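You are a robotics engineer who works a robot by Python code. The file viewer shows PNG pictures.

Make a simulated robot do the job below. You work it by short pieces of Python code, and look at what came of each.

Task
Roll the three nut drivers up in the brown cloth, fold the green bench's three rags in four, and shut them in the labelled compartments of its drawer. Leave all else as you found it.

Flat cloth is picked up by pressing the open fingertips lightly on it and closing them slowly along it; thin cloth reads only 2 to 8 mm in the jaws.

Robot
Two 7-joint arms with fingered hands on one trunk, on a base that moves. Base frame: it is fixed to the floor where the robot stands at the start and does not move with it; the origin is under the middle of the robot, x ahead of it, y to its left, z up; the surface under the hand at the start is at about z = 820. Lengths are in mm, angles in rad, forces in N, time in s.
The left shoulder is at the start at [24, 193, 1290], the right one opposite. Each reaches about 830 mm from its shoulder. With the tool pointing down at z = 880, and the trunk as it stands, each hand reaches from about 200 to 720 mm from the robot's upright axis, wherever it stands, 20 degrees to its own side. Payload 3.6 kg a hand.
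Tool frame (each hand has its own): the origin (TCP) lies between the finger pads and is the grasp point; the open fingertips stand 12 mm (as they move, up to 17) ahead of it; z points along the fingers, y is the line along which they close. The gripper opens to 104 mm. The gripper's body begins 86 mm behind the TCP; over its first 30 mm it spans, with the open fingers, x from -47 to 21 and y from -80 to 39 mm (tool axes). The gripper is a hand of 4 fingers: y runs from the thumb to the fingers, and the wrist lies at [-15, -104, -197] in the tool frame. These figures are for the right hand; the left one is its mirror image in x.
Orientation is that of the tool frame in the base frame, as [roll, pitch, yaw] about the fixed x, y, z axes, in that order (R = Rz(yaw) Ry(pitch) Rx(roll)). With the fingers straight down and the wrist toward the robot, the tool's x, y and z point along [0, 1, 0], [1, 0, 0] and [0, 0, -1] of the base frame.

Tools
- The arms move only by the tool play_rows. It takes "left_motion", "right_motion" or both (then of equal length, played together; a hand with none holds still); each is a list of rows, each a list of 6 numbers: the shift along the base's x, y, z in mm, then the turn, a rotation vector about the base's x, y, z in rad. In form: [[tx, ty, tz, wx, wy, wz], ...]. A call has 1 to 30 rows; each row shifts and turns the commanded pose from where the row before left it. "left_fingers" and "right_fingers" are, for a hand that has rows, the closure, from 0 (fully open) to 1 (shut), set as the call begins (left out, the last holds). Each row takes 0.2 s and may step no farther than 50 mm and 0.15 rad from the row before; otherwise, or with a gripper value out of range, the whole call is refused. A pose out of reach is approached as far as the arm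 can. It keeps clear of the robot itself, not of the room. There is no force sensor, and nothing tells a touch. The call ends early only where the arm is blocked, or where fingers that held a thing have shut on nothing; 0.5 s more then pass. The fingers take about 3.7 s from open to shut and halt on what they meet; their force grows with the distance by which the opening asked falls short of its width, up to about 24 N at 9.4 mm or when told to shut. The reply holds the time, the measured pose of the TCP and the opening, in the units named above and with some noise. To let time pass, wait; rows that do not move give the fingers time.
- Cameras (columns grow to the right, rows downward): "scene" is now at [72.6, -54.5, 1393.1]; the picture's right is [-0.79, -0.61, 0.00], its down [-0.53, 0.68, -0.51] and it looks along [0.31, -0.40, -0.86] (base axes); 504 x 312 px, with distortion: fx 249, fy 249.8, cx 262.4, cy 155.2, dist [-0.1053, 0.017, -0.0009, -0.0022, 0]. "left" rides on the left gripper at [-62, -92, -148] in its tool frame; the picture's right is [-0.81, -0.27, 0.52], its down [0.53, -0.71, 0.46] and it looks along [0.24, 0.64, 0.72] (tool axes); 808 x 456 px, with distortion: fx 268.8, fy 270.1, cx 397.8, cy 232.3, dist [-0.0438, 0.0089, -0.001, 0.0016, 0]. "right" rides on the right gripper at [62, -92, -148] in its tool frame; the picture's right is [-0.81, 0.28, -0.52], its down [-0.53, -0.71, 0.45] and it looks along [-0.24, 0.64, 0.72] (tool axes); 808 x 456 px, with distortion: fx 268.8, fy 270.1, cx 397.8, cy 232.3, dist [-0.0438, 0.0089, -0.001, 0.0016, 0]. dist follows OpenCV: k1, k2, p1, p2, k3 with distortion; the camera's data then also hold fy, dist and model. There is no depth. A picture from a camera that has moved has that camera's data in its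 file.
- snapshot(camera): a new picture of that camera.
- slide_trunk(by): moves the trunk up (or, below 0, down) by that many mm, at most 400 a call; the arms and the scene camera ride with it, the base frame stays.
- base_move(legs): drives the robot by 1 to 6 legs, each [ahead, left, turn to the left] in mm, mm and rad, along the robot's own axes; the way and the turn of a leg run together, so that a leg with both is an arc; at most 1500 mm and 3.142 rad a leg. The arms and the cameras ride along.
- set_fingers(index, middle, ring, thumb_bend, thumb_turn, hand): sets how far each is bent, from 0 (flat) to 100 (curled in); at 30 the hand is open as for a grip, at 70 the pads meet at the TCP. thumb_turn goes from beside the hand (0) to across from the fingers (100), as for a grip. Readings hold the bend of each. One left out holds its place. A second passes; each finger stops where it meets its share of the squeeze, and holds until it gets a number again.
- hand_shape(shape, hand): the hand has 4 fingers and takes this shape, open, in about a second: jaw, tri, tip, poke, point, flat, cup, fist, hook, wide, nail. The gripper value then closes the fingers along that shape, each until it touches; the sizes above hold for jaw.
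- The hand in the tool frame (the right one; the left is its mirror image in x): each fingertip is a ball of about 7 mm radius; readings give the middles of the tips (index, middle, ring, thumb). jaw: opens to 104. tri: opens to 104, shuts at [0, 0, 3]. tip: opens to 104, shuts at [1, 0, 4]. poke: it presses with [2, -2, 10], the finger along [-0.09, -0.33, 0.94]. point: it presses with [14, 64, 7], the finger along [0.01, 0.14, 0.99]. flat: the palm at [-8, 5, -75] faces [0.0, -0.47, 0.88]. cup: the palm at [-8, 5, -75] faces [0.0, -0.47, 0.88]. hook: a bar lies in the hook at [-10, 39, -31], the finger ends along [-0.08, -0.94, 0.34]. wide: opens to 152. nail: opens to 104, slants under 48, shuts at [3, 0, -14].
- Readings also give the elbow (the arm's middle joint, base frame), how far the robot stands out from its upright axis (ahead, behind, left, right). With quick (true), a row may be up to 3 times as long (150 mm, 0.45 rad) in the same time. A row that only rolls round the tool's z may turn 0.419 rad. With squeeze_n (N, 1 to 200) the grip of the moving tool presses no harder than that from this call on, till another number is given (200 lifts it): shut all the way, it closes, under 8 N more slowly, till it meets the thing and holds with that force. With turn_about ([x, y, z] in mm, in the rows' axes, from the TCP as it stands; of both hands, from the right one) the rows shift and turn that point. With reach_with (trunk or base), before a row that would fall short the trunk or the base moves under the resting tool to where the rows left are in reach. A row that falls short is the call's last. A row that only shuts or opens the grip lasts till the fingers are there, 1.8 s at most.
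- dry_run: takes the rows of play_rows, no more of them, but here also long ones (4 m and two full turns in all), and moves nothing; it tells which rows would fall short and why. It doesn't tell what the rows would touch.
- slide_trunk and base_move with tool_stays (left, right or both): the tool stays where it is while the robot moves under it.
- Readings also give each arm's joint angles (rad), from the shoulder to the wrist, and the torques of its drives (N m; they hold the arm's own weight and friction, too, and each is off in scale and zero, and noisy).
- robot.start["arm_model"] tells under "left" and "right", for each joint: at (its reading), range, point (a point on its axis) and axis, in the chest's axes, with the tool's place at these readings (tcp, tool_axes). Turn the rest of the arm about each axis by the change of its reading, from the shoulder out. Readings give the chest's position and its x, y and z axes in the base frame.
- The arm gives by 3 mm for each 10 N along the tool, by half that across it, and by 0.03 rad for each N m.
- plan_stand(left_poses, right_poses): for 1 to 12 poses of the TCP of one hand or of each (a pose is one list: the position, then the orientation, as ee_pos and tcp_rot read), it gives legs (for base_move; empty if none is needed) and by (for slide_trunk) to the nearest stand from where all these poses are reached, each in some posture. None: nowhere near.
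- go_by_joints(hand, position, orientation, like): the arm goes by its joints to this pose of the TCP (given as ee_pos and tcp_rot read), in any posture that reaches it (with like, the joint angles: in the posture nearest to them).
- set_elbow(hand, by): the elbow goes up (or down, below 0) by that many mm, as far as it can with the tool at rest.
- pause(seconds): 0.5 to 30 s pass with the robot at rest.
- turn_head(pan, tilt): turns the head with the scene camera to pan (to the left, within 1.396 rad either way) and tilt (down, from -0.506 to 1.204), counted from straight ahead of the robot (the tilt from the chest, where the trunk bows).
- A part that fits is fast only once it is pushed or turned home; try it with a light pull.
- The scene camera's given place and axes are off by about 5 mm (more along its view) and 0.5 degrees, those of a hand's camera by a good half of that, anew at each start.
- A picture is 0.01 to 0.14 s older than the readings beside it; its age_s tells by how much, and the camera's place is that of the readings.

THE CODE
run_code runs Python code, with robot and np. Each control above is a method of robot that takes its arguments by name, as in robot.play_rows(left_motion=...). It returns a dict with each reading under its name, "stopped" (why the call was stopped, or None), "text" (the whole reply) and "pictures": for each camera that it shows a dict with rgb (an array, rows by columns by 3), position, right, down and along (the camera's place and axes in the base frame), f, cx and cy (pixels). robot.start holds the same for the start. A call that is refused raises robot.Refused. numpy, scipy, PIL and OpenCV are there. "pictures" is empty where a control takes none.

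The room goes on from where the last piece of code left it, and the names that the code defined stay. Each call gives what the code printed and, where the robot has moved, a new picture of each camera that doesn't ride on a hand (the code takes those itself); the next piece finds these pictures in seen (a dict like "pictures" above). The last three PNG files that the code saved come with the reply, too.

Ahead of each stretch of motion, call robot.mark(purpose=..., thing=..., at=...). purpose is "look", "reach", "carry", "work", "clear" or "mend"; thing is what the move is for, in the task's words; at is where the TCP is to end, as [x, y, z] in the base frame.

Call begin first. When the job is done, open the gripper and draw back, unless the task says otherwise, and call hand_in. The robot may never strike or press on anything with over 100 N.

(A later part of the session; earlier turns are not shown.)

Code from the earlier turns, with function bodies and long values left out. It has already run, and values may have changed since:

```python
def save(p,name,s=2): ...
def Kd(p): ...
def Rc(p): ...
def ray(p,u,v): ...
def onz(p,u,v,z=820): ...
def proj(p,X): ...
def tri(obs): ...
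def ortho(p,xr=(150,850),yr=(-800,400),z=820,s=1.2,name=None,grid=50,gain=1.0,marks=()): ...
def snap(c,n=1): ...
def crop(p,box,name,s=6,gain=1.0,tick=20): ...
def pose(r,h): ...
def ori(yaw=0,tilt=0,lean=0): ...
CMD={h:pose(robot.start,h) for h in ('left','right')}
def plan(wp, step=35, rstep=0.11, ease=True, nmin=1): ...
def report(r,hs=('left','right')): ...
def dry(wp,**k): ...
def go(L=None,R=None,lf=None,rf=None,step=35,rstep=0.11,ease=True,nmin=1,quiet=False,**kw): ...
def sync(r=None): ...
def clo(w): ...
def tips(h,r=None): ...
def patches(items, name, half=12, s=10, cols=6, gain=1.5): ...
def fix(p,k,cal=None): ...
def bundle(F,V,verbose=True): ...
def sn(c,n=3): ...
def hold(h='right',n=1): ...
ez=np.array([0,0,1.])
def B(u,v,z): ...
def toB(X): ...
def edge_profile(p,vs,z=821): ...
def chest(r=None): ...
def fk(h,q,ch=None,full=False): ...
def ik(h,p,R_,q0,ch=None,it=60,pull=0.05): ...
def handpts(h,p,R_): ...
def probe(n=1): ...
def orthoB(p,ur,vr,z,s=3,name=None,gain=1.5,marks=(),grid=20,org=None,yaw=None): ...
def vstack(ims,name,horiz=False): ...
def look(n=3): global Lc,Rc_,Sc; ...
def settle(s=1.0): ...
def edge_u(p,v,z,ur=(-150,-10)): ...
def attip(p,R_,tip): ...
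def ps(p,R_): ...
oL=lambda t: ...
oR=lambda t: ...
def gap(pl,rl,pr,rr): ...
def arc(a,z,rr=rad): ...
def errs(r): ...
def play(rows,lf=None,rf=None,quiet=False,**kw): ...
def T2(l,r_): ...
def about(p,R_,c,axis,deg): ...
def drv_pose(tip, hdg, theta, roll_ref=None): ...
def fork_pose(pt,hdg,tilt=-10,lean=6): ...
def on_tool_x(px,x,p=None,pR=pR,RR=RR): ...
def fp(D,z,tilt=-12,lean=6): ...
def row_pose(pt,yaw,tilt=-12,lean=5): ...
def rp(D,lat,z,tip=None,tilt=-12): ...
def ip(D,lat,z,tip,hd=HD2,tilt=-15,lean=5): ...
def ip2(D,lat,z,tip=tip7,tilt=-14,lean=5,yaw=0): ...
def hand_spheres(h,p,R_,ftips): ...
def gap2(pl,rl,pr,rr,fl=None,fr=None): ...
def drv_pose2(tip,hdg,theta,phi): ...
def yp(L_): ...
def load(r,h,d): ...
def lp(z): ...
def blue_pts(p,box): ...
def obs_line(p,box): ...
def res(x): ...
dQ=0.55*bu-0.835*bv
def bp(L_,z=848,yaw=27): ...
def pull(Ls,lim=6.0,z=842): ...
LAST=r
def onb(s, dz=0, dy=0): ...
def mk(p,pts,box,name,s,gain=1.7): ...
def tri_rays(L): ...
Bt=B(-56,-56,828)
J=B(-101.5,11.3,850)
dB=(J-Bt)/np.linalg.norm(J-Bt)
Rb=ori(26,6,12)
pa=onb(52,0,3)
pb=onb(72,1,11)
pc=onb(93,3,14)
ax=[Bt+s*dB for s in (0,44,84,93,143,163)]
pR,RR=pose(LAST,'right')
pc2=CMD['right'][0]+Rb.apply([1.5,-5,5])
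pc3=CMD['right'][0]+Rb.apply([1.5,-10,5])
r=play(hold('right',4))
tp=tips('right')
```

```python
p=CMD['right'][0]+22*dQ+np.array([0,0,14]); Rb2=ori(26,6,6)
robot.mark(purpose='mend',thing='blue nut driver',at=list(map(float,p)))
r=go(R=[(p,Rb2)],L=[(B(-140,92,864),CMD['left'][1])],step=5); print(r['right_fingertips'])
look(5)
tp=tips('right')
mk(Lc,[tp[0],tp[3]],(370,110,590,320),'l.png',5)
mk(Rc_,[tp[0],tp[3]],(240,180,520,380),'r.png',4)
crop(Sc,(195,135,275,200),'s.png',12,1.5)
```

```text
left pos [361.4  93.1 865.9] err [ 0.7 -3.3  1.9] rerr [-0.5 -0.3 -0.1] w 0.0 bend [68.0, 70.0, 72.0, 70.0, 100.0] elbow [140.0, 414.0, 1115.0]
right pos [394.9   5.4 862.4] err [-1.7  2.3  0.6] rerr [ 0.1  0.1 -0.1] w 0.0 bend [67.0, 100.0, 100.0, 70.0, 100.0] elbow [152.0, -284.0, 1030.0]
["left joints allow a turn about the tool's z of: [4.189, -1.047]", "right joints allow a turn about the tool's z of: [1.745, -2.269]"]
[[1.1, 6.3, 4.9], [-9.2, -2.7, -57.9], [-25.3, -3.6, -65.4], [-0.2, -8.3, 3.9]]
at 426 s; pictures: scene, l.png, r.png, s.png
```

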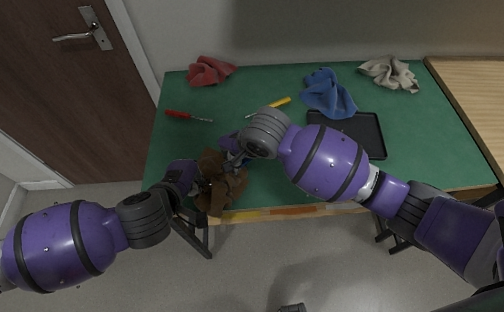

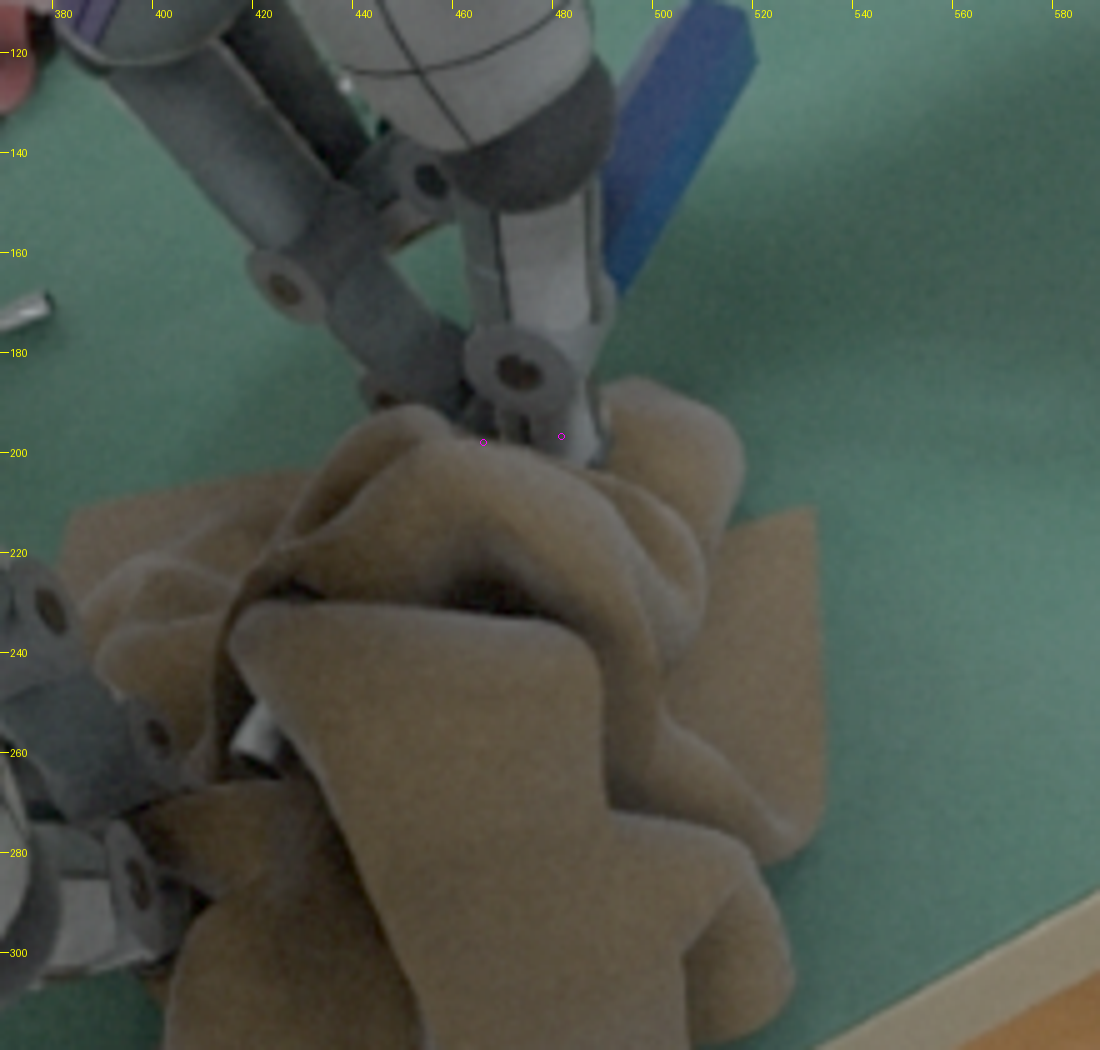

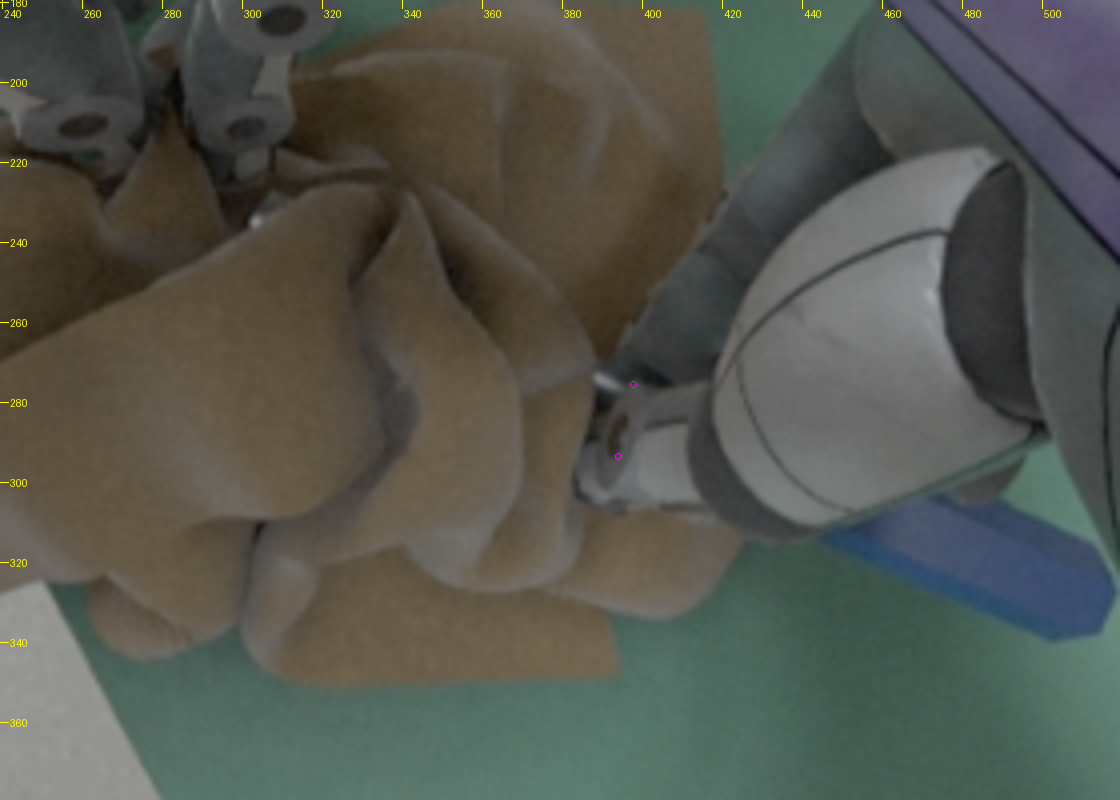

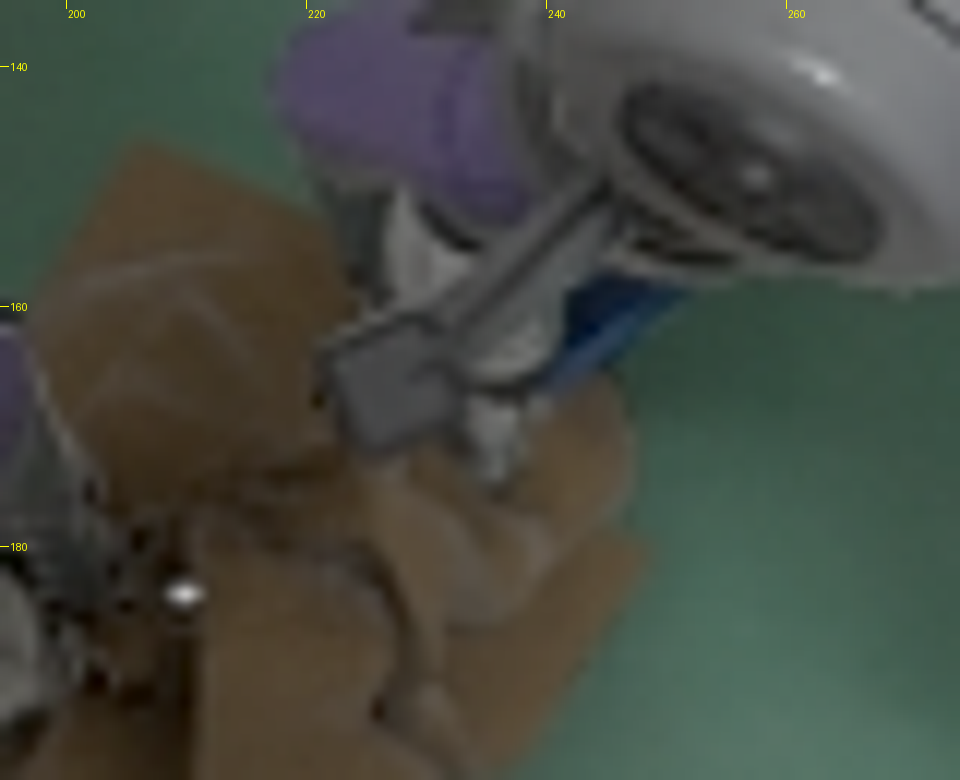

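```python
pl=B(-138,90,841); Rl=ori(-8,-3,-4)
pr=CMD['right'][0]-2*dQ; pr[2]=850
print(gap2(pl,Rl,pr,Rb2))
robot.mark(purpose='mend',thing='brown cloth',at=list(map(float,pl)))
r=go(L=[(pl,Rl)],R=[(pr,Rb2)],step=5)
for z in (835,829):
    r=go(L=[(B(-138,90,z),Rl)],step=3,quiet=True); print(z,round(load(r,'left',ez),1),round(load(r,'left',dQ),1),round(load(r,'right',dQ),1),r['left_bend'],r['stopped'])
    if r['stopped']: break
look(3)
tp=tips('right')
mk(Lc,[tp[0],tp[3]],(370,110,590,320),'l.png',5)
mk(Rc_,[tp[0],tp[3]],(240,180,520,380),'r.png',4)
```

```text
(np.float64(27.7), 28, 28)
left pos [362.9  91.3 843.5] err [ 0.4 -2.9  2.5] rerr [-0.6 -0.2 -0.2] w 0.0 bend [68.0, 70.0, 72.0, 70.0, 100.0] elbow [154.0, 399.0, 1109.0]
right pos [394.    6.7 850.3] err [-1.7  1.8  0.3] rerr [-0.1 -0.  -0.2] w 0.0 bend [67.0, 100.0, 100.0, 70.0, 100.0] elbow [148.0, -282.0, 1027.0]
["left joints allow a turn about the tool's z of: [1.222, -0.698]", "right joints allow a turn about the tool's z of: [1.396, -2.269]"]
835 5.1 3.8 -2.5 [68.0, 70.0, 72.0, 70.0, 100.0] None
829 9.8 4.2 -2.6 [68.0, 70.0, 72.0, 70.0, 100.0] None
at 430 s; pictures: scene, l.png, r.png
```

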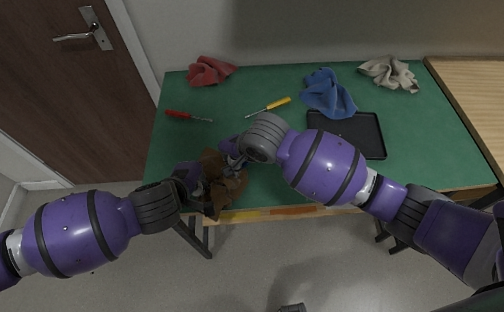

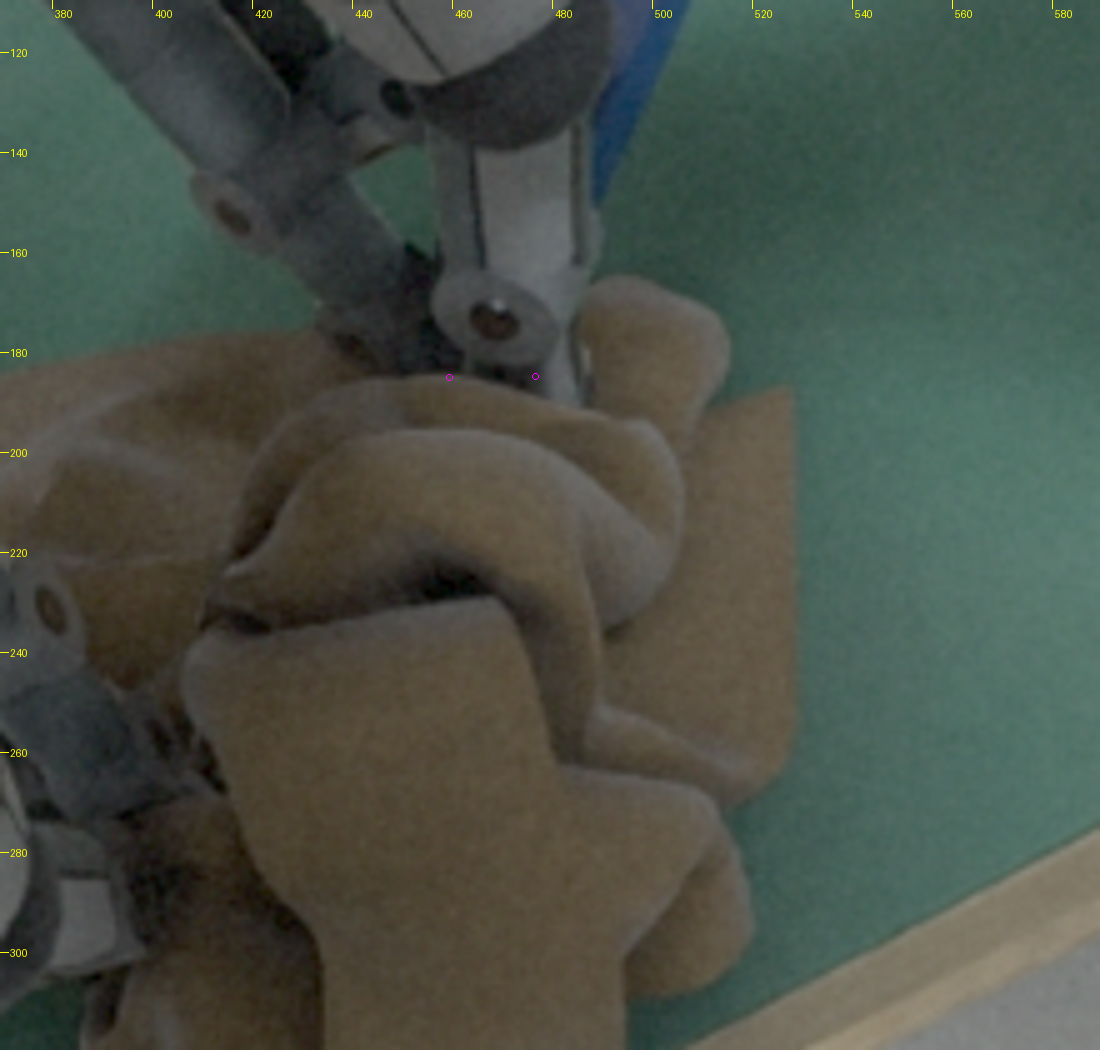

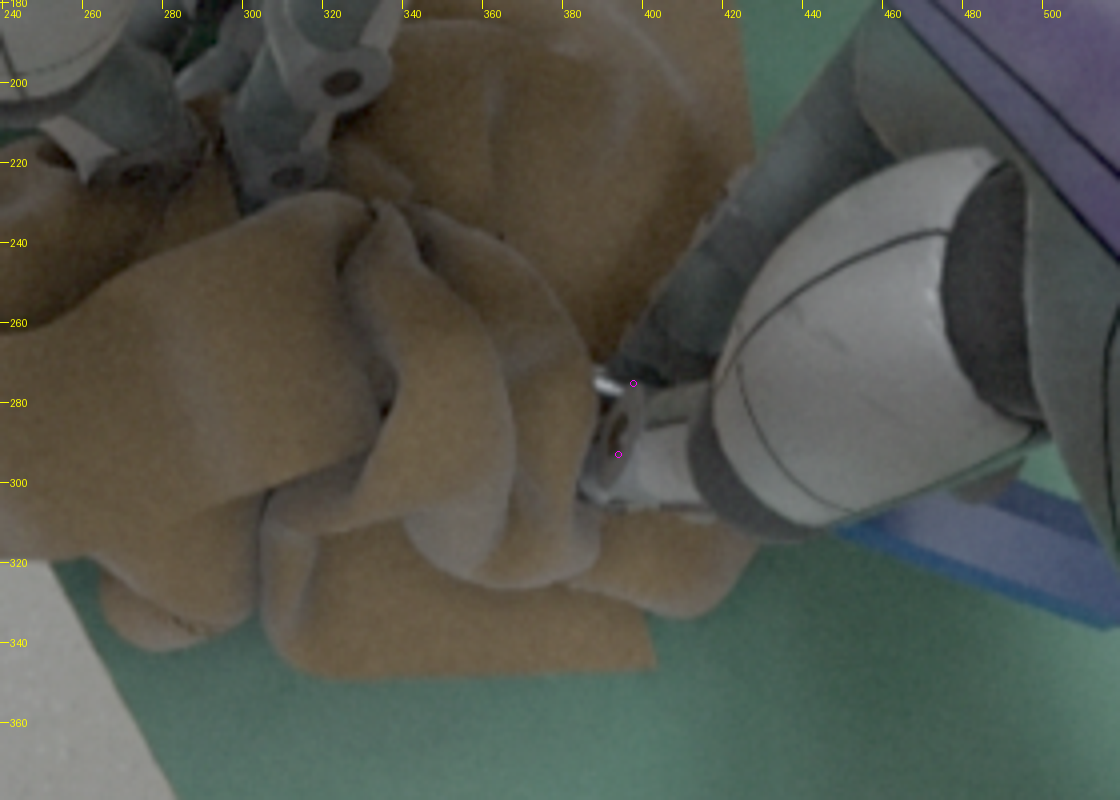

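```python
r=go(L=[(B(-138,90,825),Rl)],step=3,quiet=True); print(round(load(r,'left',ez),1),r['stopped'])
def pull2(n,ds=4,lim=8.0,d=None,Rr=None):
    d=dQ if d is None else d
    for i in range(n):
        p=CMD['right'][0]+ds*d
        r=go(R=[(p,CMD['right'][1] if Rr is None else Rr)],step=6,quiet=True)
        eR=-load(r,'right',d); D=np.linalg.norm(pose(r,'right')[0]-pose(r,'left')[0])
        print(i,'D',round(D,1),'right',round(eR,1),'left',round(load(r,'left',d),1),'lz',round(load(r,'left',ez),1),r['left_bend'][:4],r['right_bend'][:4],r['right_gripper_width'],r['stopped'])
        if r['stopped'] or eR>lim: break
robot.mark(purpose='mend',thing='blue nut driver',at=list(map(float,CMD['right'][0]+40*dQ)))
pull2(8,4,7.0)
look(3)
tp=tips('right')
mk(Lc,[tp[0],tp[3]],(370,110,590,320),'l.png',5)
mk(Rc_,[tp[0],tp[3]],(240,180,520,380),'r.png',4)
```

```text
13.0 None
0 D 91.3 right 4.2 left 4.8 lz 13.0 [68.0, 70.0, 72.0, 70.0] [67.0, 100.0, 100.0, 70.0] 0.0 None
1 D 94.1 right 4.8 left 5.3 lz 12.9 [68.0, 70.0, 72.0, 70.0] [67.0, 100.0, 100.0, 70.0] 0.0 None
2 D 95.9 right 6.3 left 6.0 lz 12.8 [67.0, 70.0, 72.0, 70.0] [67.0, 100.0, 100.0, 70.0] 0.0 None
3 D 97.3 right 8.2 left 6.8 lz 12.5 [66.0, 70.0, 72.0, 70.0] [67.0, 100.0, 100.0, 70.0] 0.0 None
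at 435 s; pictures: scene, l.png, r.png
```

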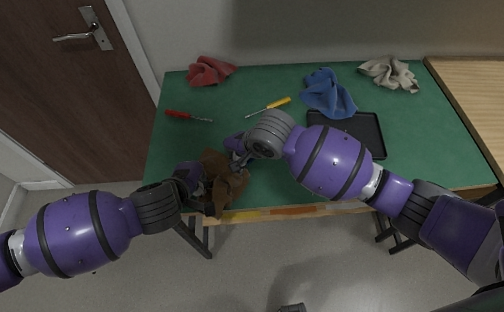

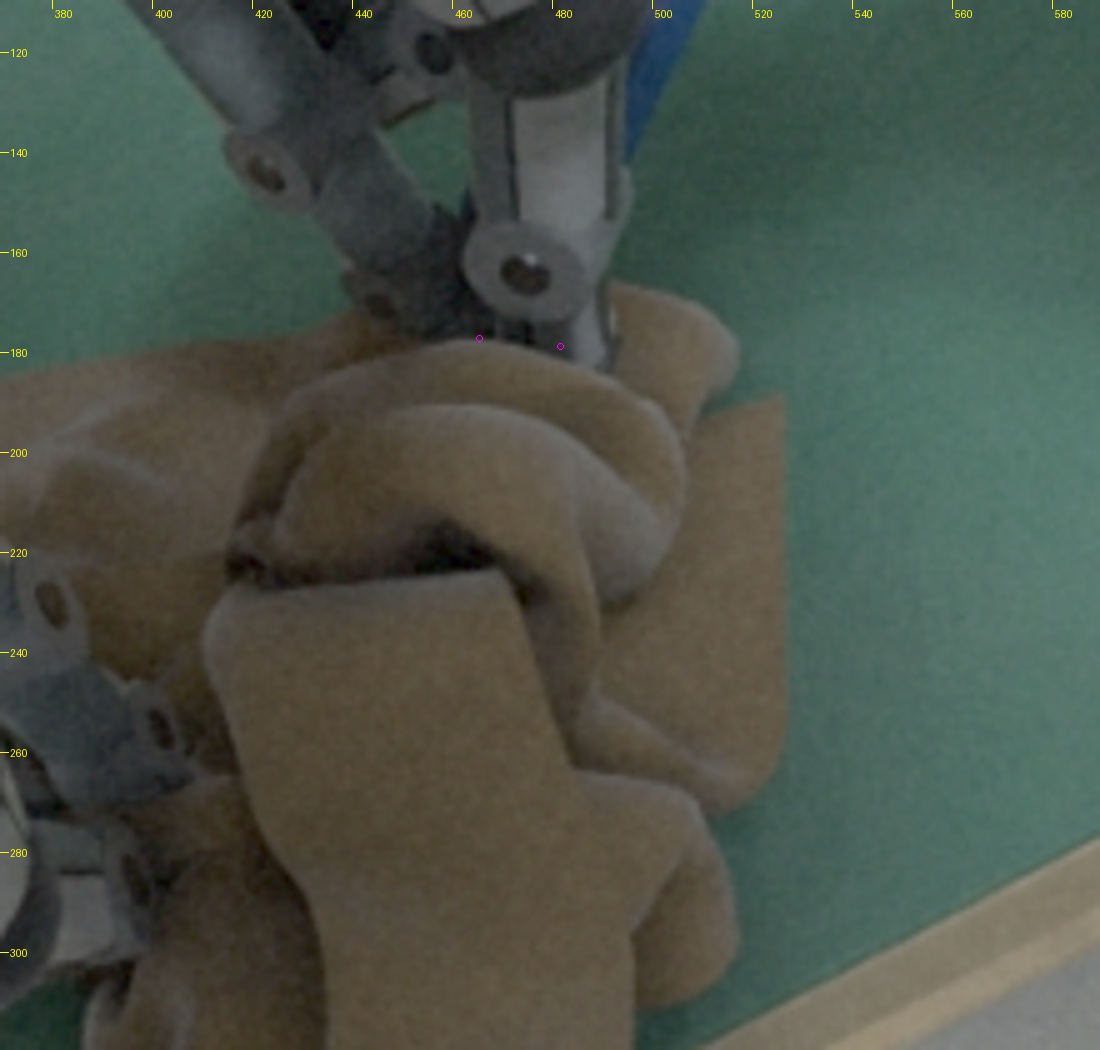

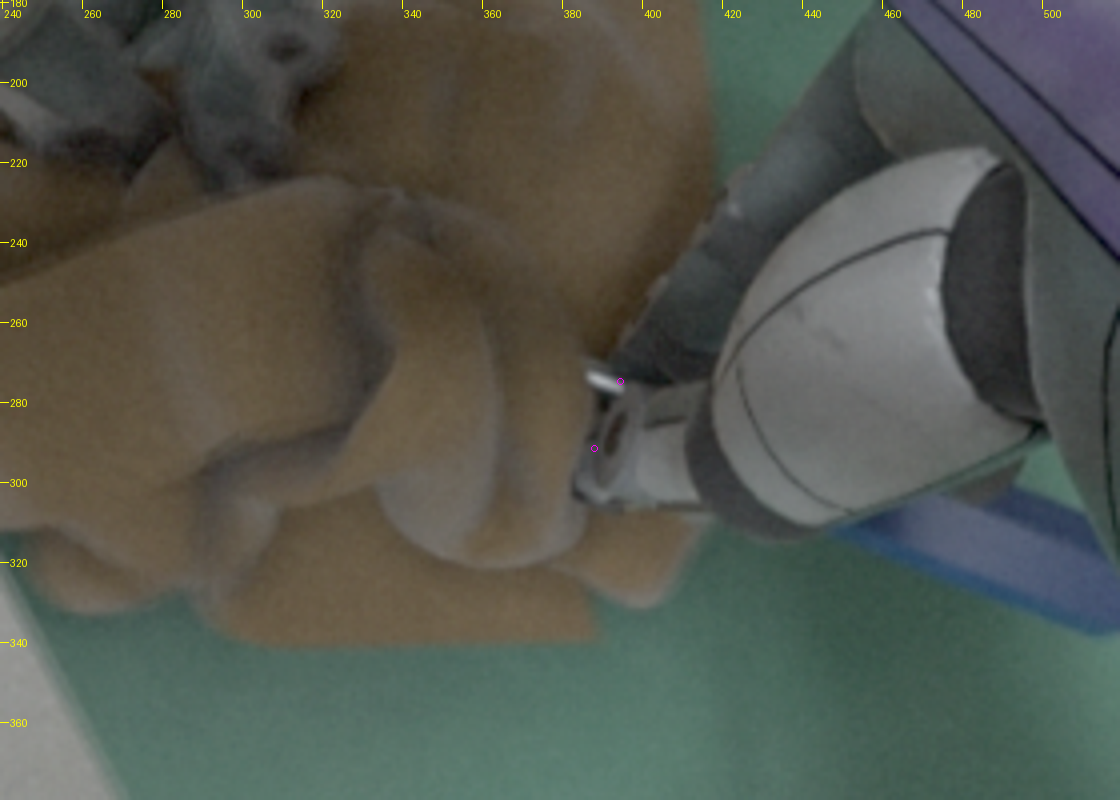

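```python
r=robot.pause(seconds=0.5)
def st(r,d=None):
    d=dQ if d is None else d
    D=np.linalg.norm(pose(r,'right')[0]-pose(r,'left')[0])
    print('D',round(D,1),'right',round(-load(r,'right',d),1),'left',round(load(r,'left',d),1),'lz',round(load(r,'left',ez),1),r['left_bend'][:4],r['right_bend'][:4],r['right_gripper_width'],r['stopped'])
st(r); print(r['right_fingertips'],r['left_fingertips'])
look(3)
mk(Lc,[],(370,110,590,320),'l.png',5)
mk(Rc_,[],(240,180,520,380),'r.png',4)
```

```text
D 101.7 right 4.1 left 6.5 lz 11.8 [67.0, 69.0, 72.0, 70.0] [67.0, 100.0, 100.0, 70.0] 0.0 None
[[1.1, 6.3, 4.9], [-9.2, -2.7, -57.9], [-25.3, -3.6, -65.4], [1.8, -8.4, 4.3]] [[-7.9, 6.3, 5.4], [12.3, 6.0, 5.2], [27.3, -0.2, 0.1], [2.1, -3.2, 2.4]]
at 437 s; pictures: scene, l.png, r.png
```

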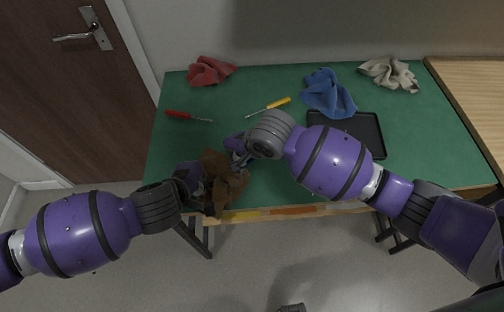

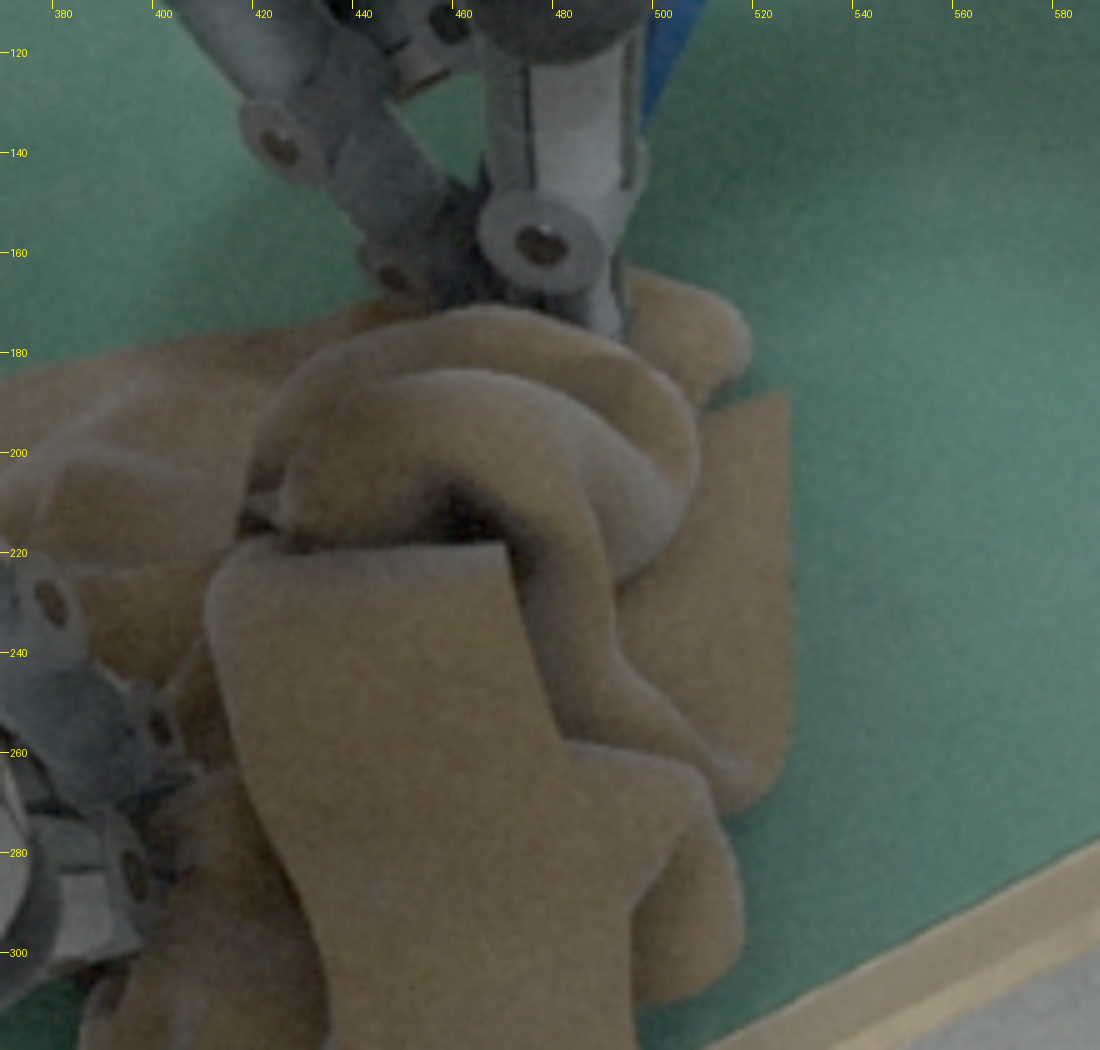

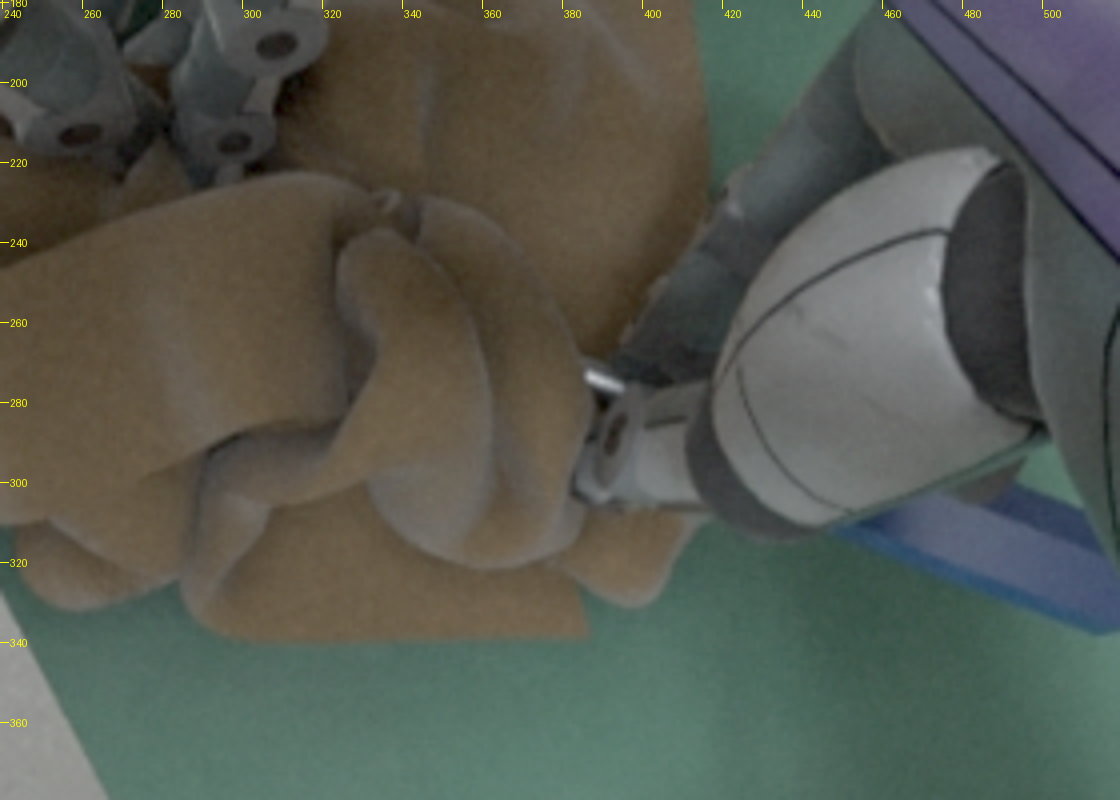

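```python
r=go(L=[(B(-138,90,822),Rl)],step=3,quiet=True); print(round(load(r,'left',ez),1),r['stopped'])
pull2(6,4,7.5)
look(3)
mk(Lc,[],(370,110,590,320),'l.png',5)
mk(Rc_,[],(200,160,480,380),'r.png',4)
```

```text
14.4 None
0 D 103.0 right 6.3 left 7.1 lz 14.4 [66.0, 69.0, 72.0, 70.0] [67.0, 100.0, 100.0, 70.0] 0.0 None
1 D 104.8 right 8.1 left 7.4 lz 14.5 [66.0, 70.0, 72.0, 70.0] [67.0, 100.0, 100.0, 70.0] 0.0 None
at 441 s; pictures: scene, l.png, r.png
```

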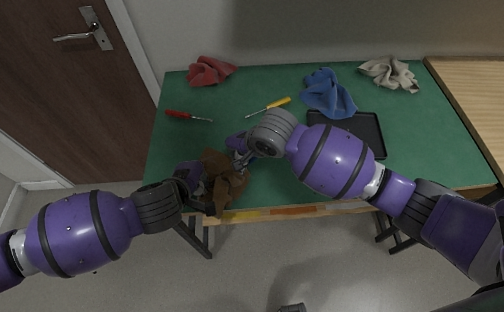

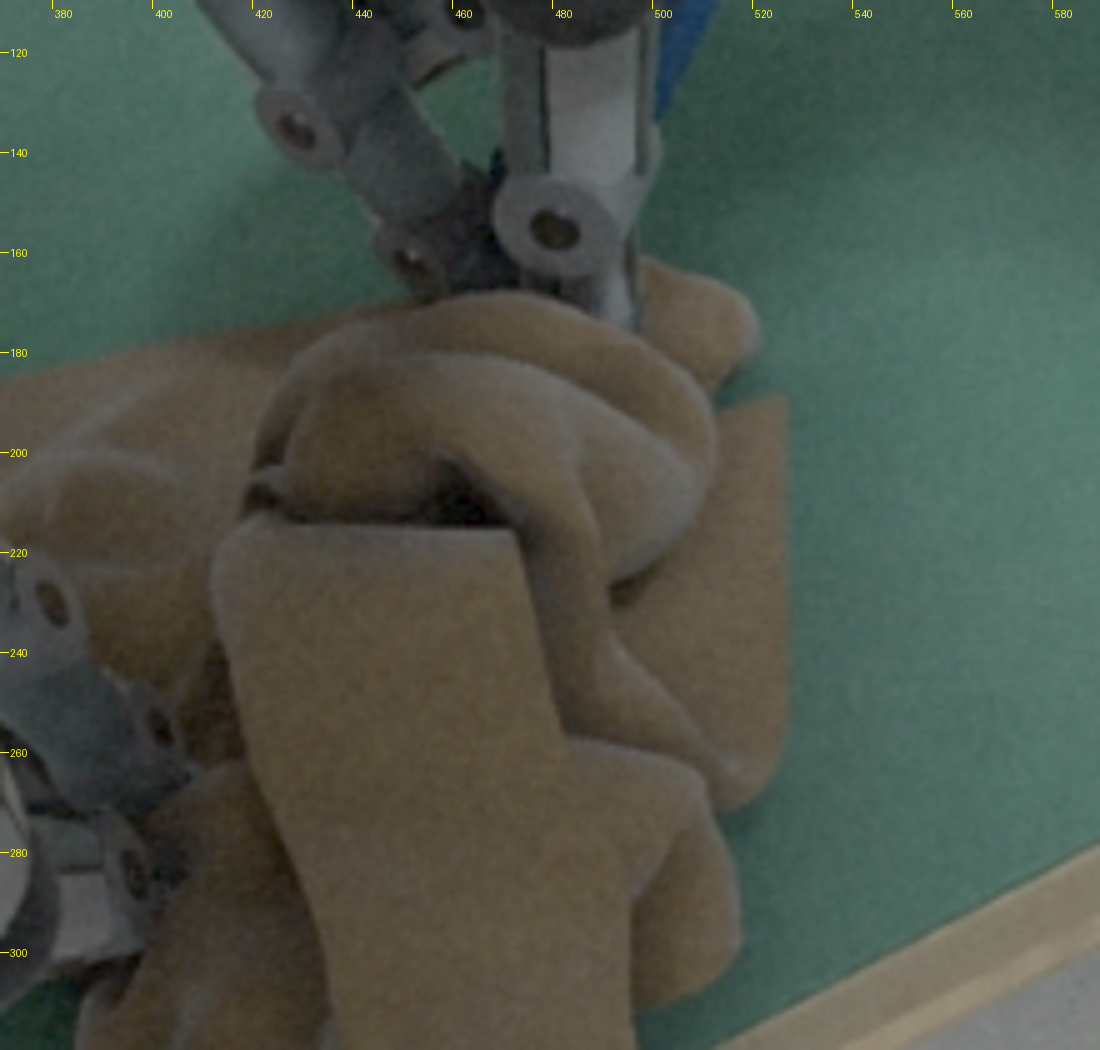

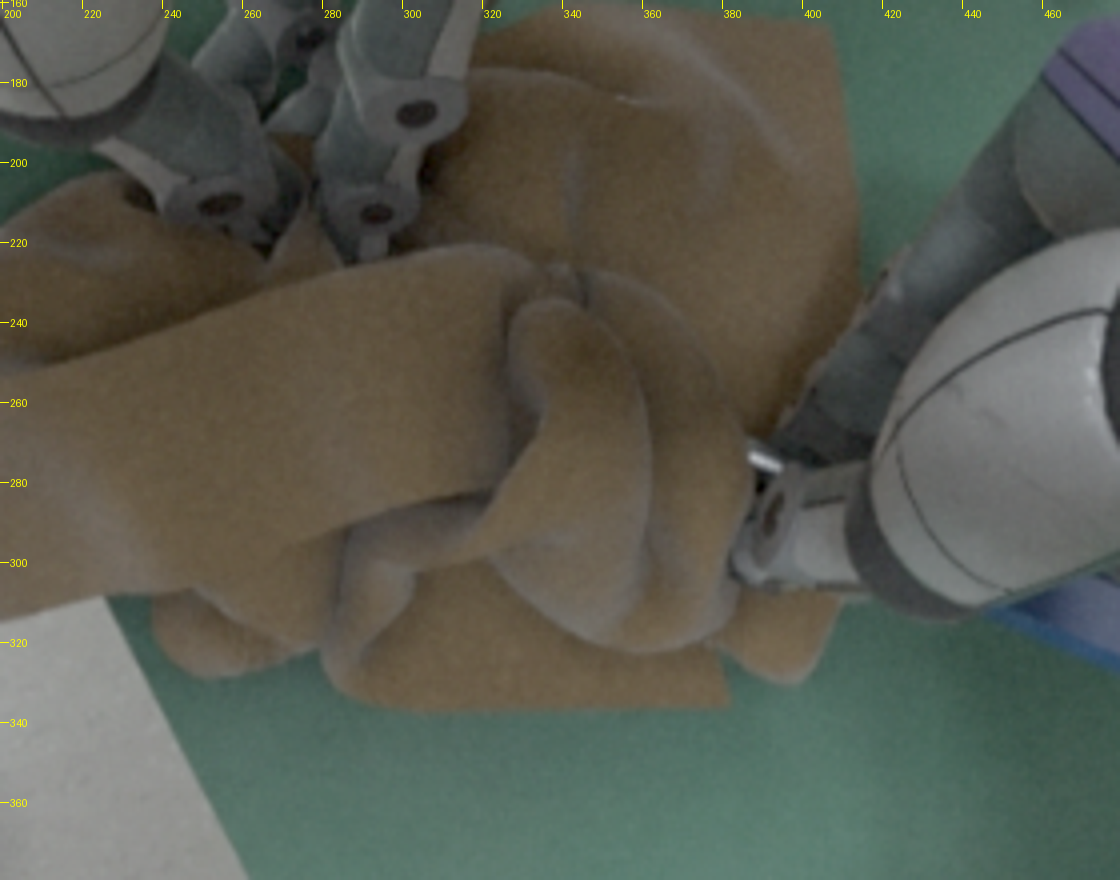

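```python
robot.mark(purpose='mend',thing='blue nut driver',at=list(map(float,CMD['right'][0])))
for yw in (36,46,56):
    print(gap2(*CMD['left'],CMD['right'][0],ori(yw,6,6)))
    r=go(R=[(CMD['right'][0],ori(yw,6,6))],rstep=0.06,quiet=True); st(r)
    if r['stopped']: break
print(r['right_fingertips'])
look(3)
mk(Lc,[],(370,80,590,320),'l.png',4)
mk(Rc_,[],(200,160,520,400),'r.png',4)
```

```text
(np.float64(66.5), 28, 28)
D 105.6 right 7.3 left 7.6 lz 14.4 [66.0, 70.0, 72.0, 70.0] [66.0, 100.0, 100.0, 70.0] 0.0 None
(np.float64(70.9), 15, 4)
D 107.4 right 5.3 left 7.6 lz 14.3 [66.0, 70.0, 72.0, 70.0] [67.0, 100.0, 100.0, 70.0] 0.0 None
(np.float64(65.2), 15, 4)
D 108.0 right 4.8 left 7.4 lz 14.3 [66.0, 69.0, 72.0, 70.0] [67.0, 100.0, 100.0, 70.0] 0.0 None
[[0.7, 5.4, 5.5], [-9.2, -2.7, -57.9], [-25.3, -3.6, -65.4], [12.6, -0.4, 2.0]]
at 446 s; pictures: scene, l.png, r.png
```

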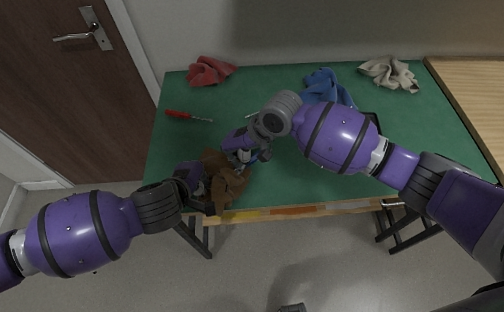

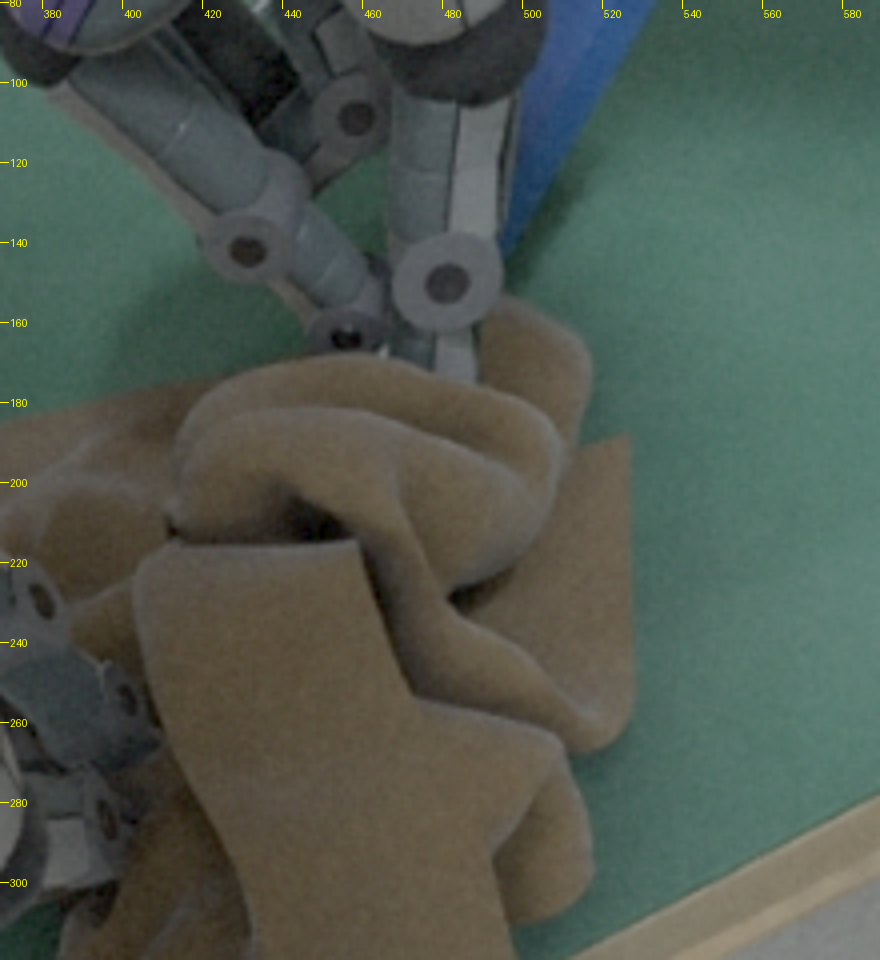

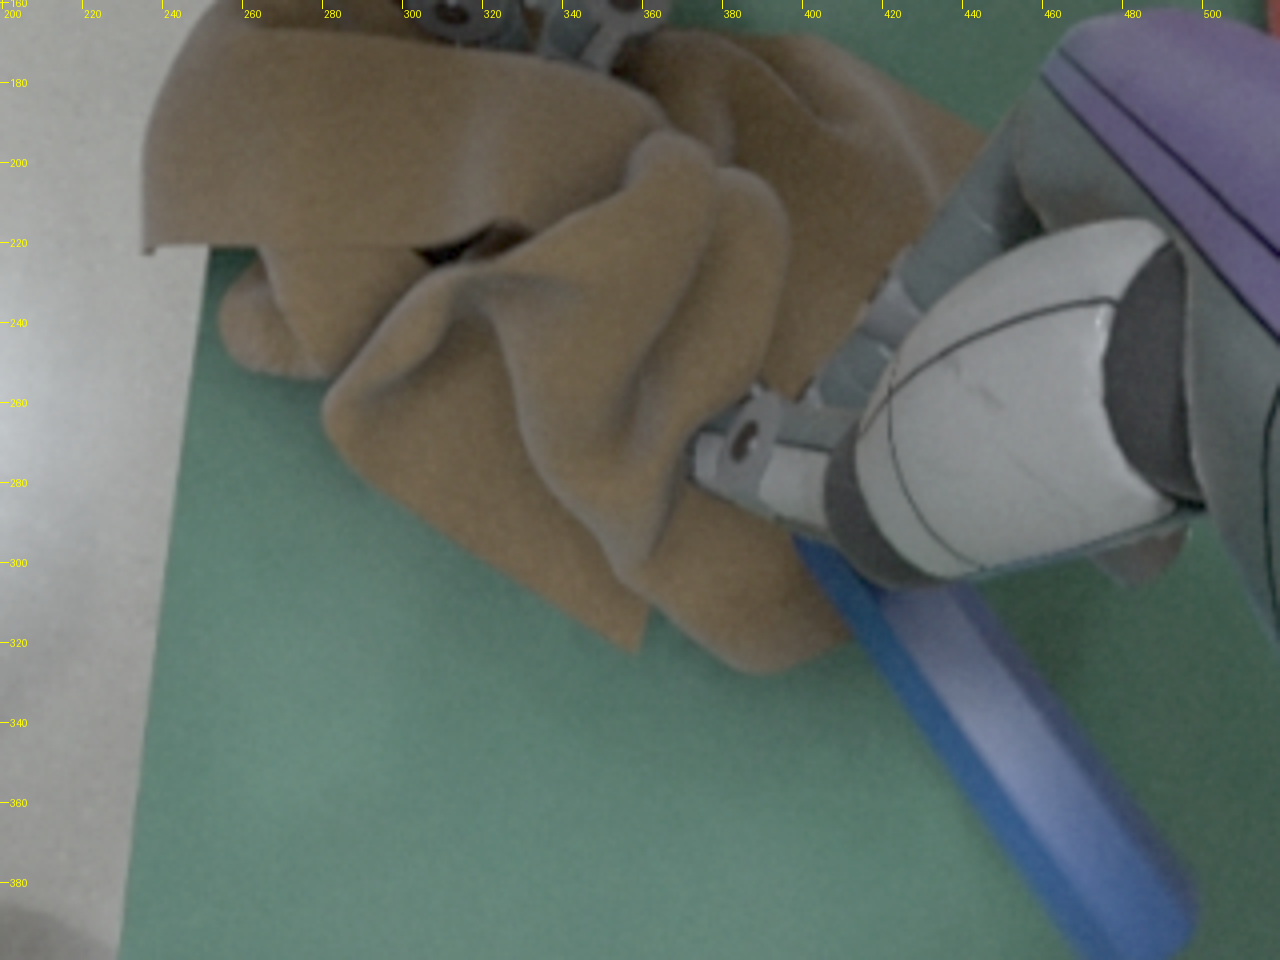

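```python
for yw in (46,36,26):
    r=go(R=[(CMD['right'][0],ori(yw,6,6))],rstep=0.06,quiet=True); st(r); print(r['right_fingertips'][0],r['right_fingertips'][3])
    if r['stopped'] or -load(r,'right',dQ)>9: break
look(3)
mk(Lc,[],(370,80,590,320),'l.png',4)
mk(Rc_,[],(200,160,520,400),'r.png',4)
```

```text
D 108.0 right 5.0 left 7.4 lz 14.3 [66.0, 69.0, 72.0, 70.0] [68.0, 100.0, 100.0, 70.0] 0.0 None
[0.3, 4.4, 4.0] [14.5, 1.1, 1.5]
D 107.3 right 5.6 left 7.5 lz 14.4 [65.0, 69.0, 72.0, 70.0] [69.0, 100.0, 100.0, 70.0] 0.0 None
[1.7, 4.4, 3.5] [14.5, 1.1, 1.5]
D 106.3 right 6.6 left 7.5 lz 14.3 [65.0, 69.0, 72.0, 70.0] [70.0, 100.0, 100.0, 70.0] 0.0 None
[1.7, 4.4, 3.5] [12.6, -1.1, 1.9]
at 451 s; pictures: scene, l.png, r.png
```

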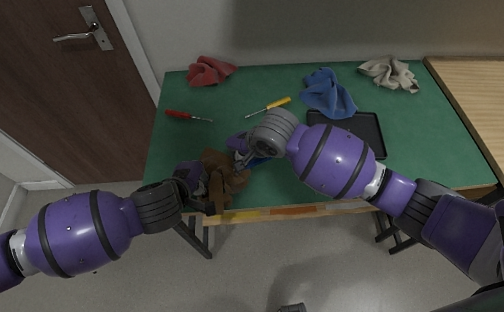

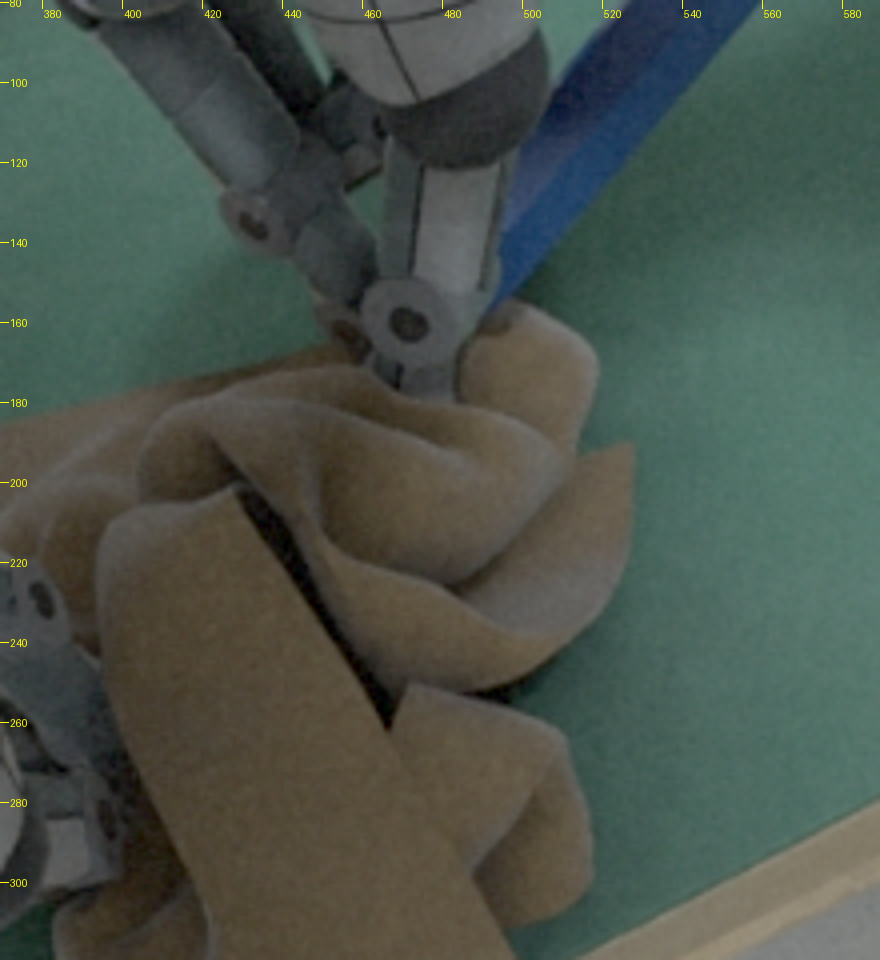

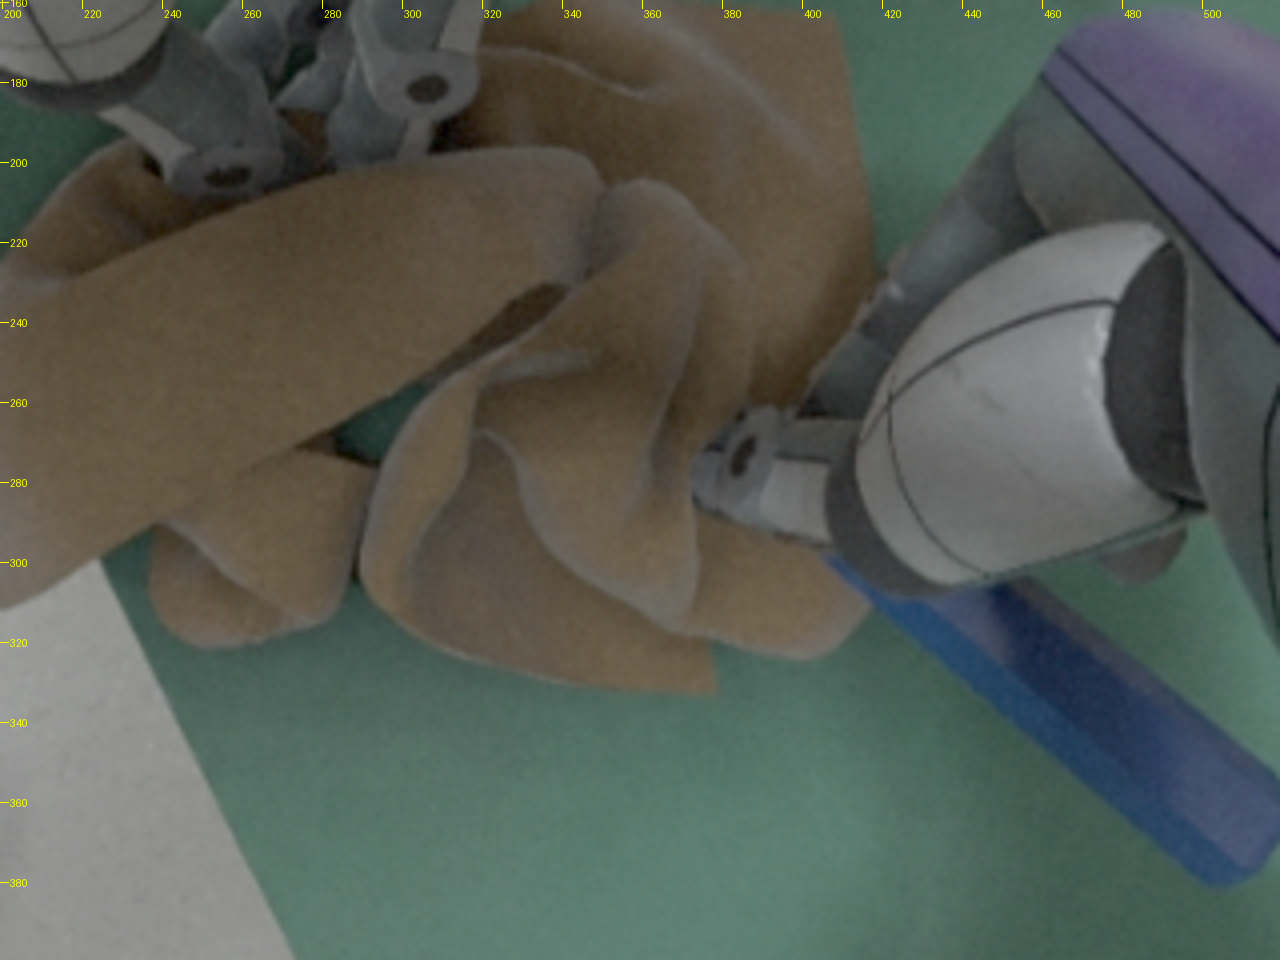

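```python
robot.mark(purpose='mend',thing='blue nut driver',at=list(map(float,CMD['right'][0]+30*dQ)))
pull2(6,3.5,8.2)
r=robot.pause(seconds=0.7); st(r);  print(r['right_fingertips'][0],r['right_fingertips'][3])
look(3)
mk(Lc,[],(370,80,590,320),'l.png',4)
mk(Rc_,[],(200,160,520,400),'r.png',4)
```

```text
0 D 107.5 right 8.7 left 7.7 lz 14.4 [65.0, 69.0, 72.0, 70.0] [70.0, 100.0, 100.0, 70.0] 0.0 None
D 107.7 right 8.5 left 7.7 lz 14.3 [65.0, 69.0, 72.0, 70.0] [70.0, 100.0, 100.0, 70.0] 0.0 None
[1.7, 4.4, 3.5] [12.6, -1.1, 1.9]
at 452 s; pictures: scene, l.png, r.png
```

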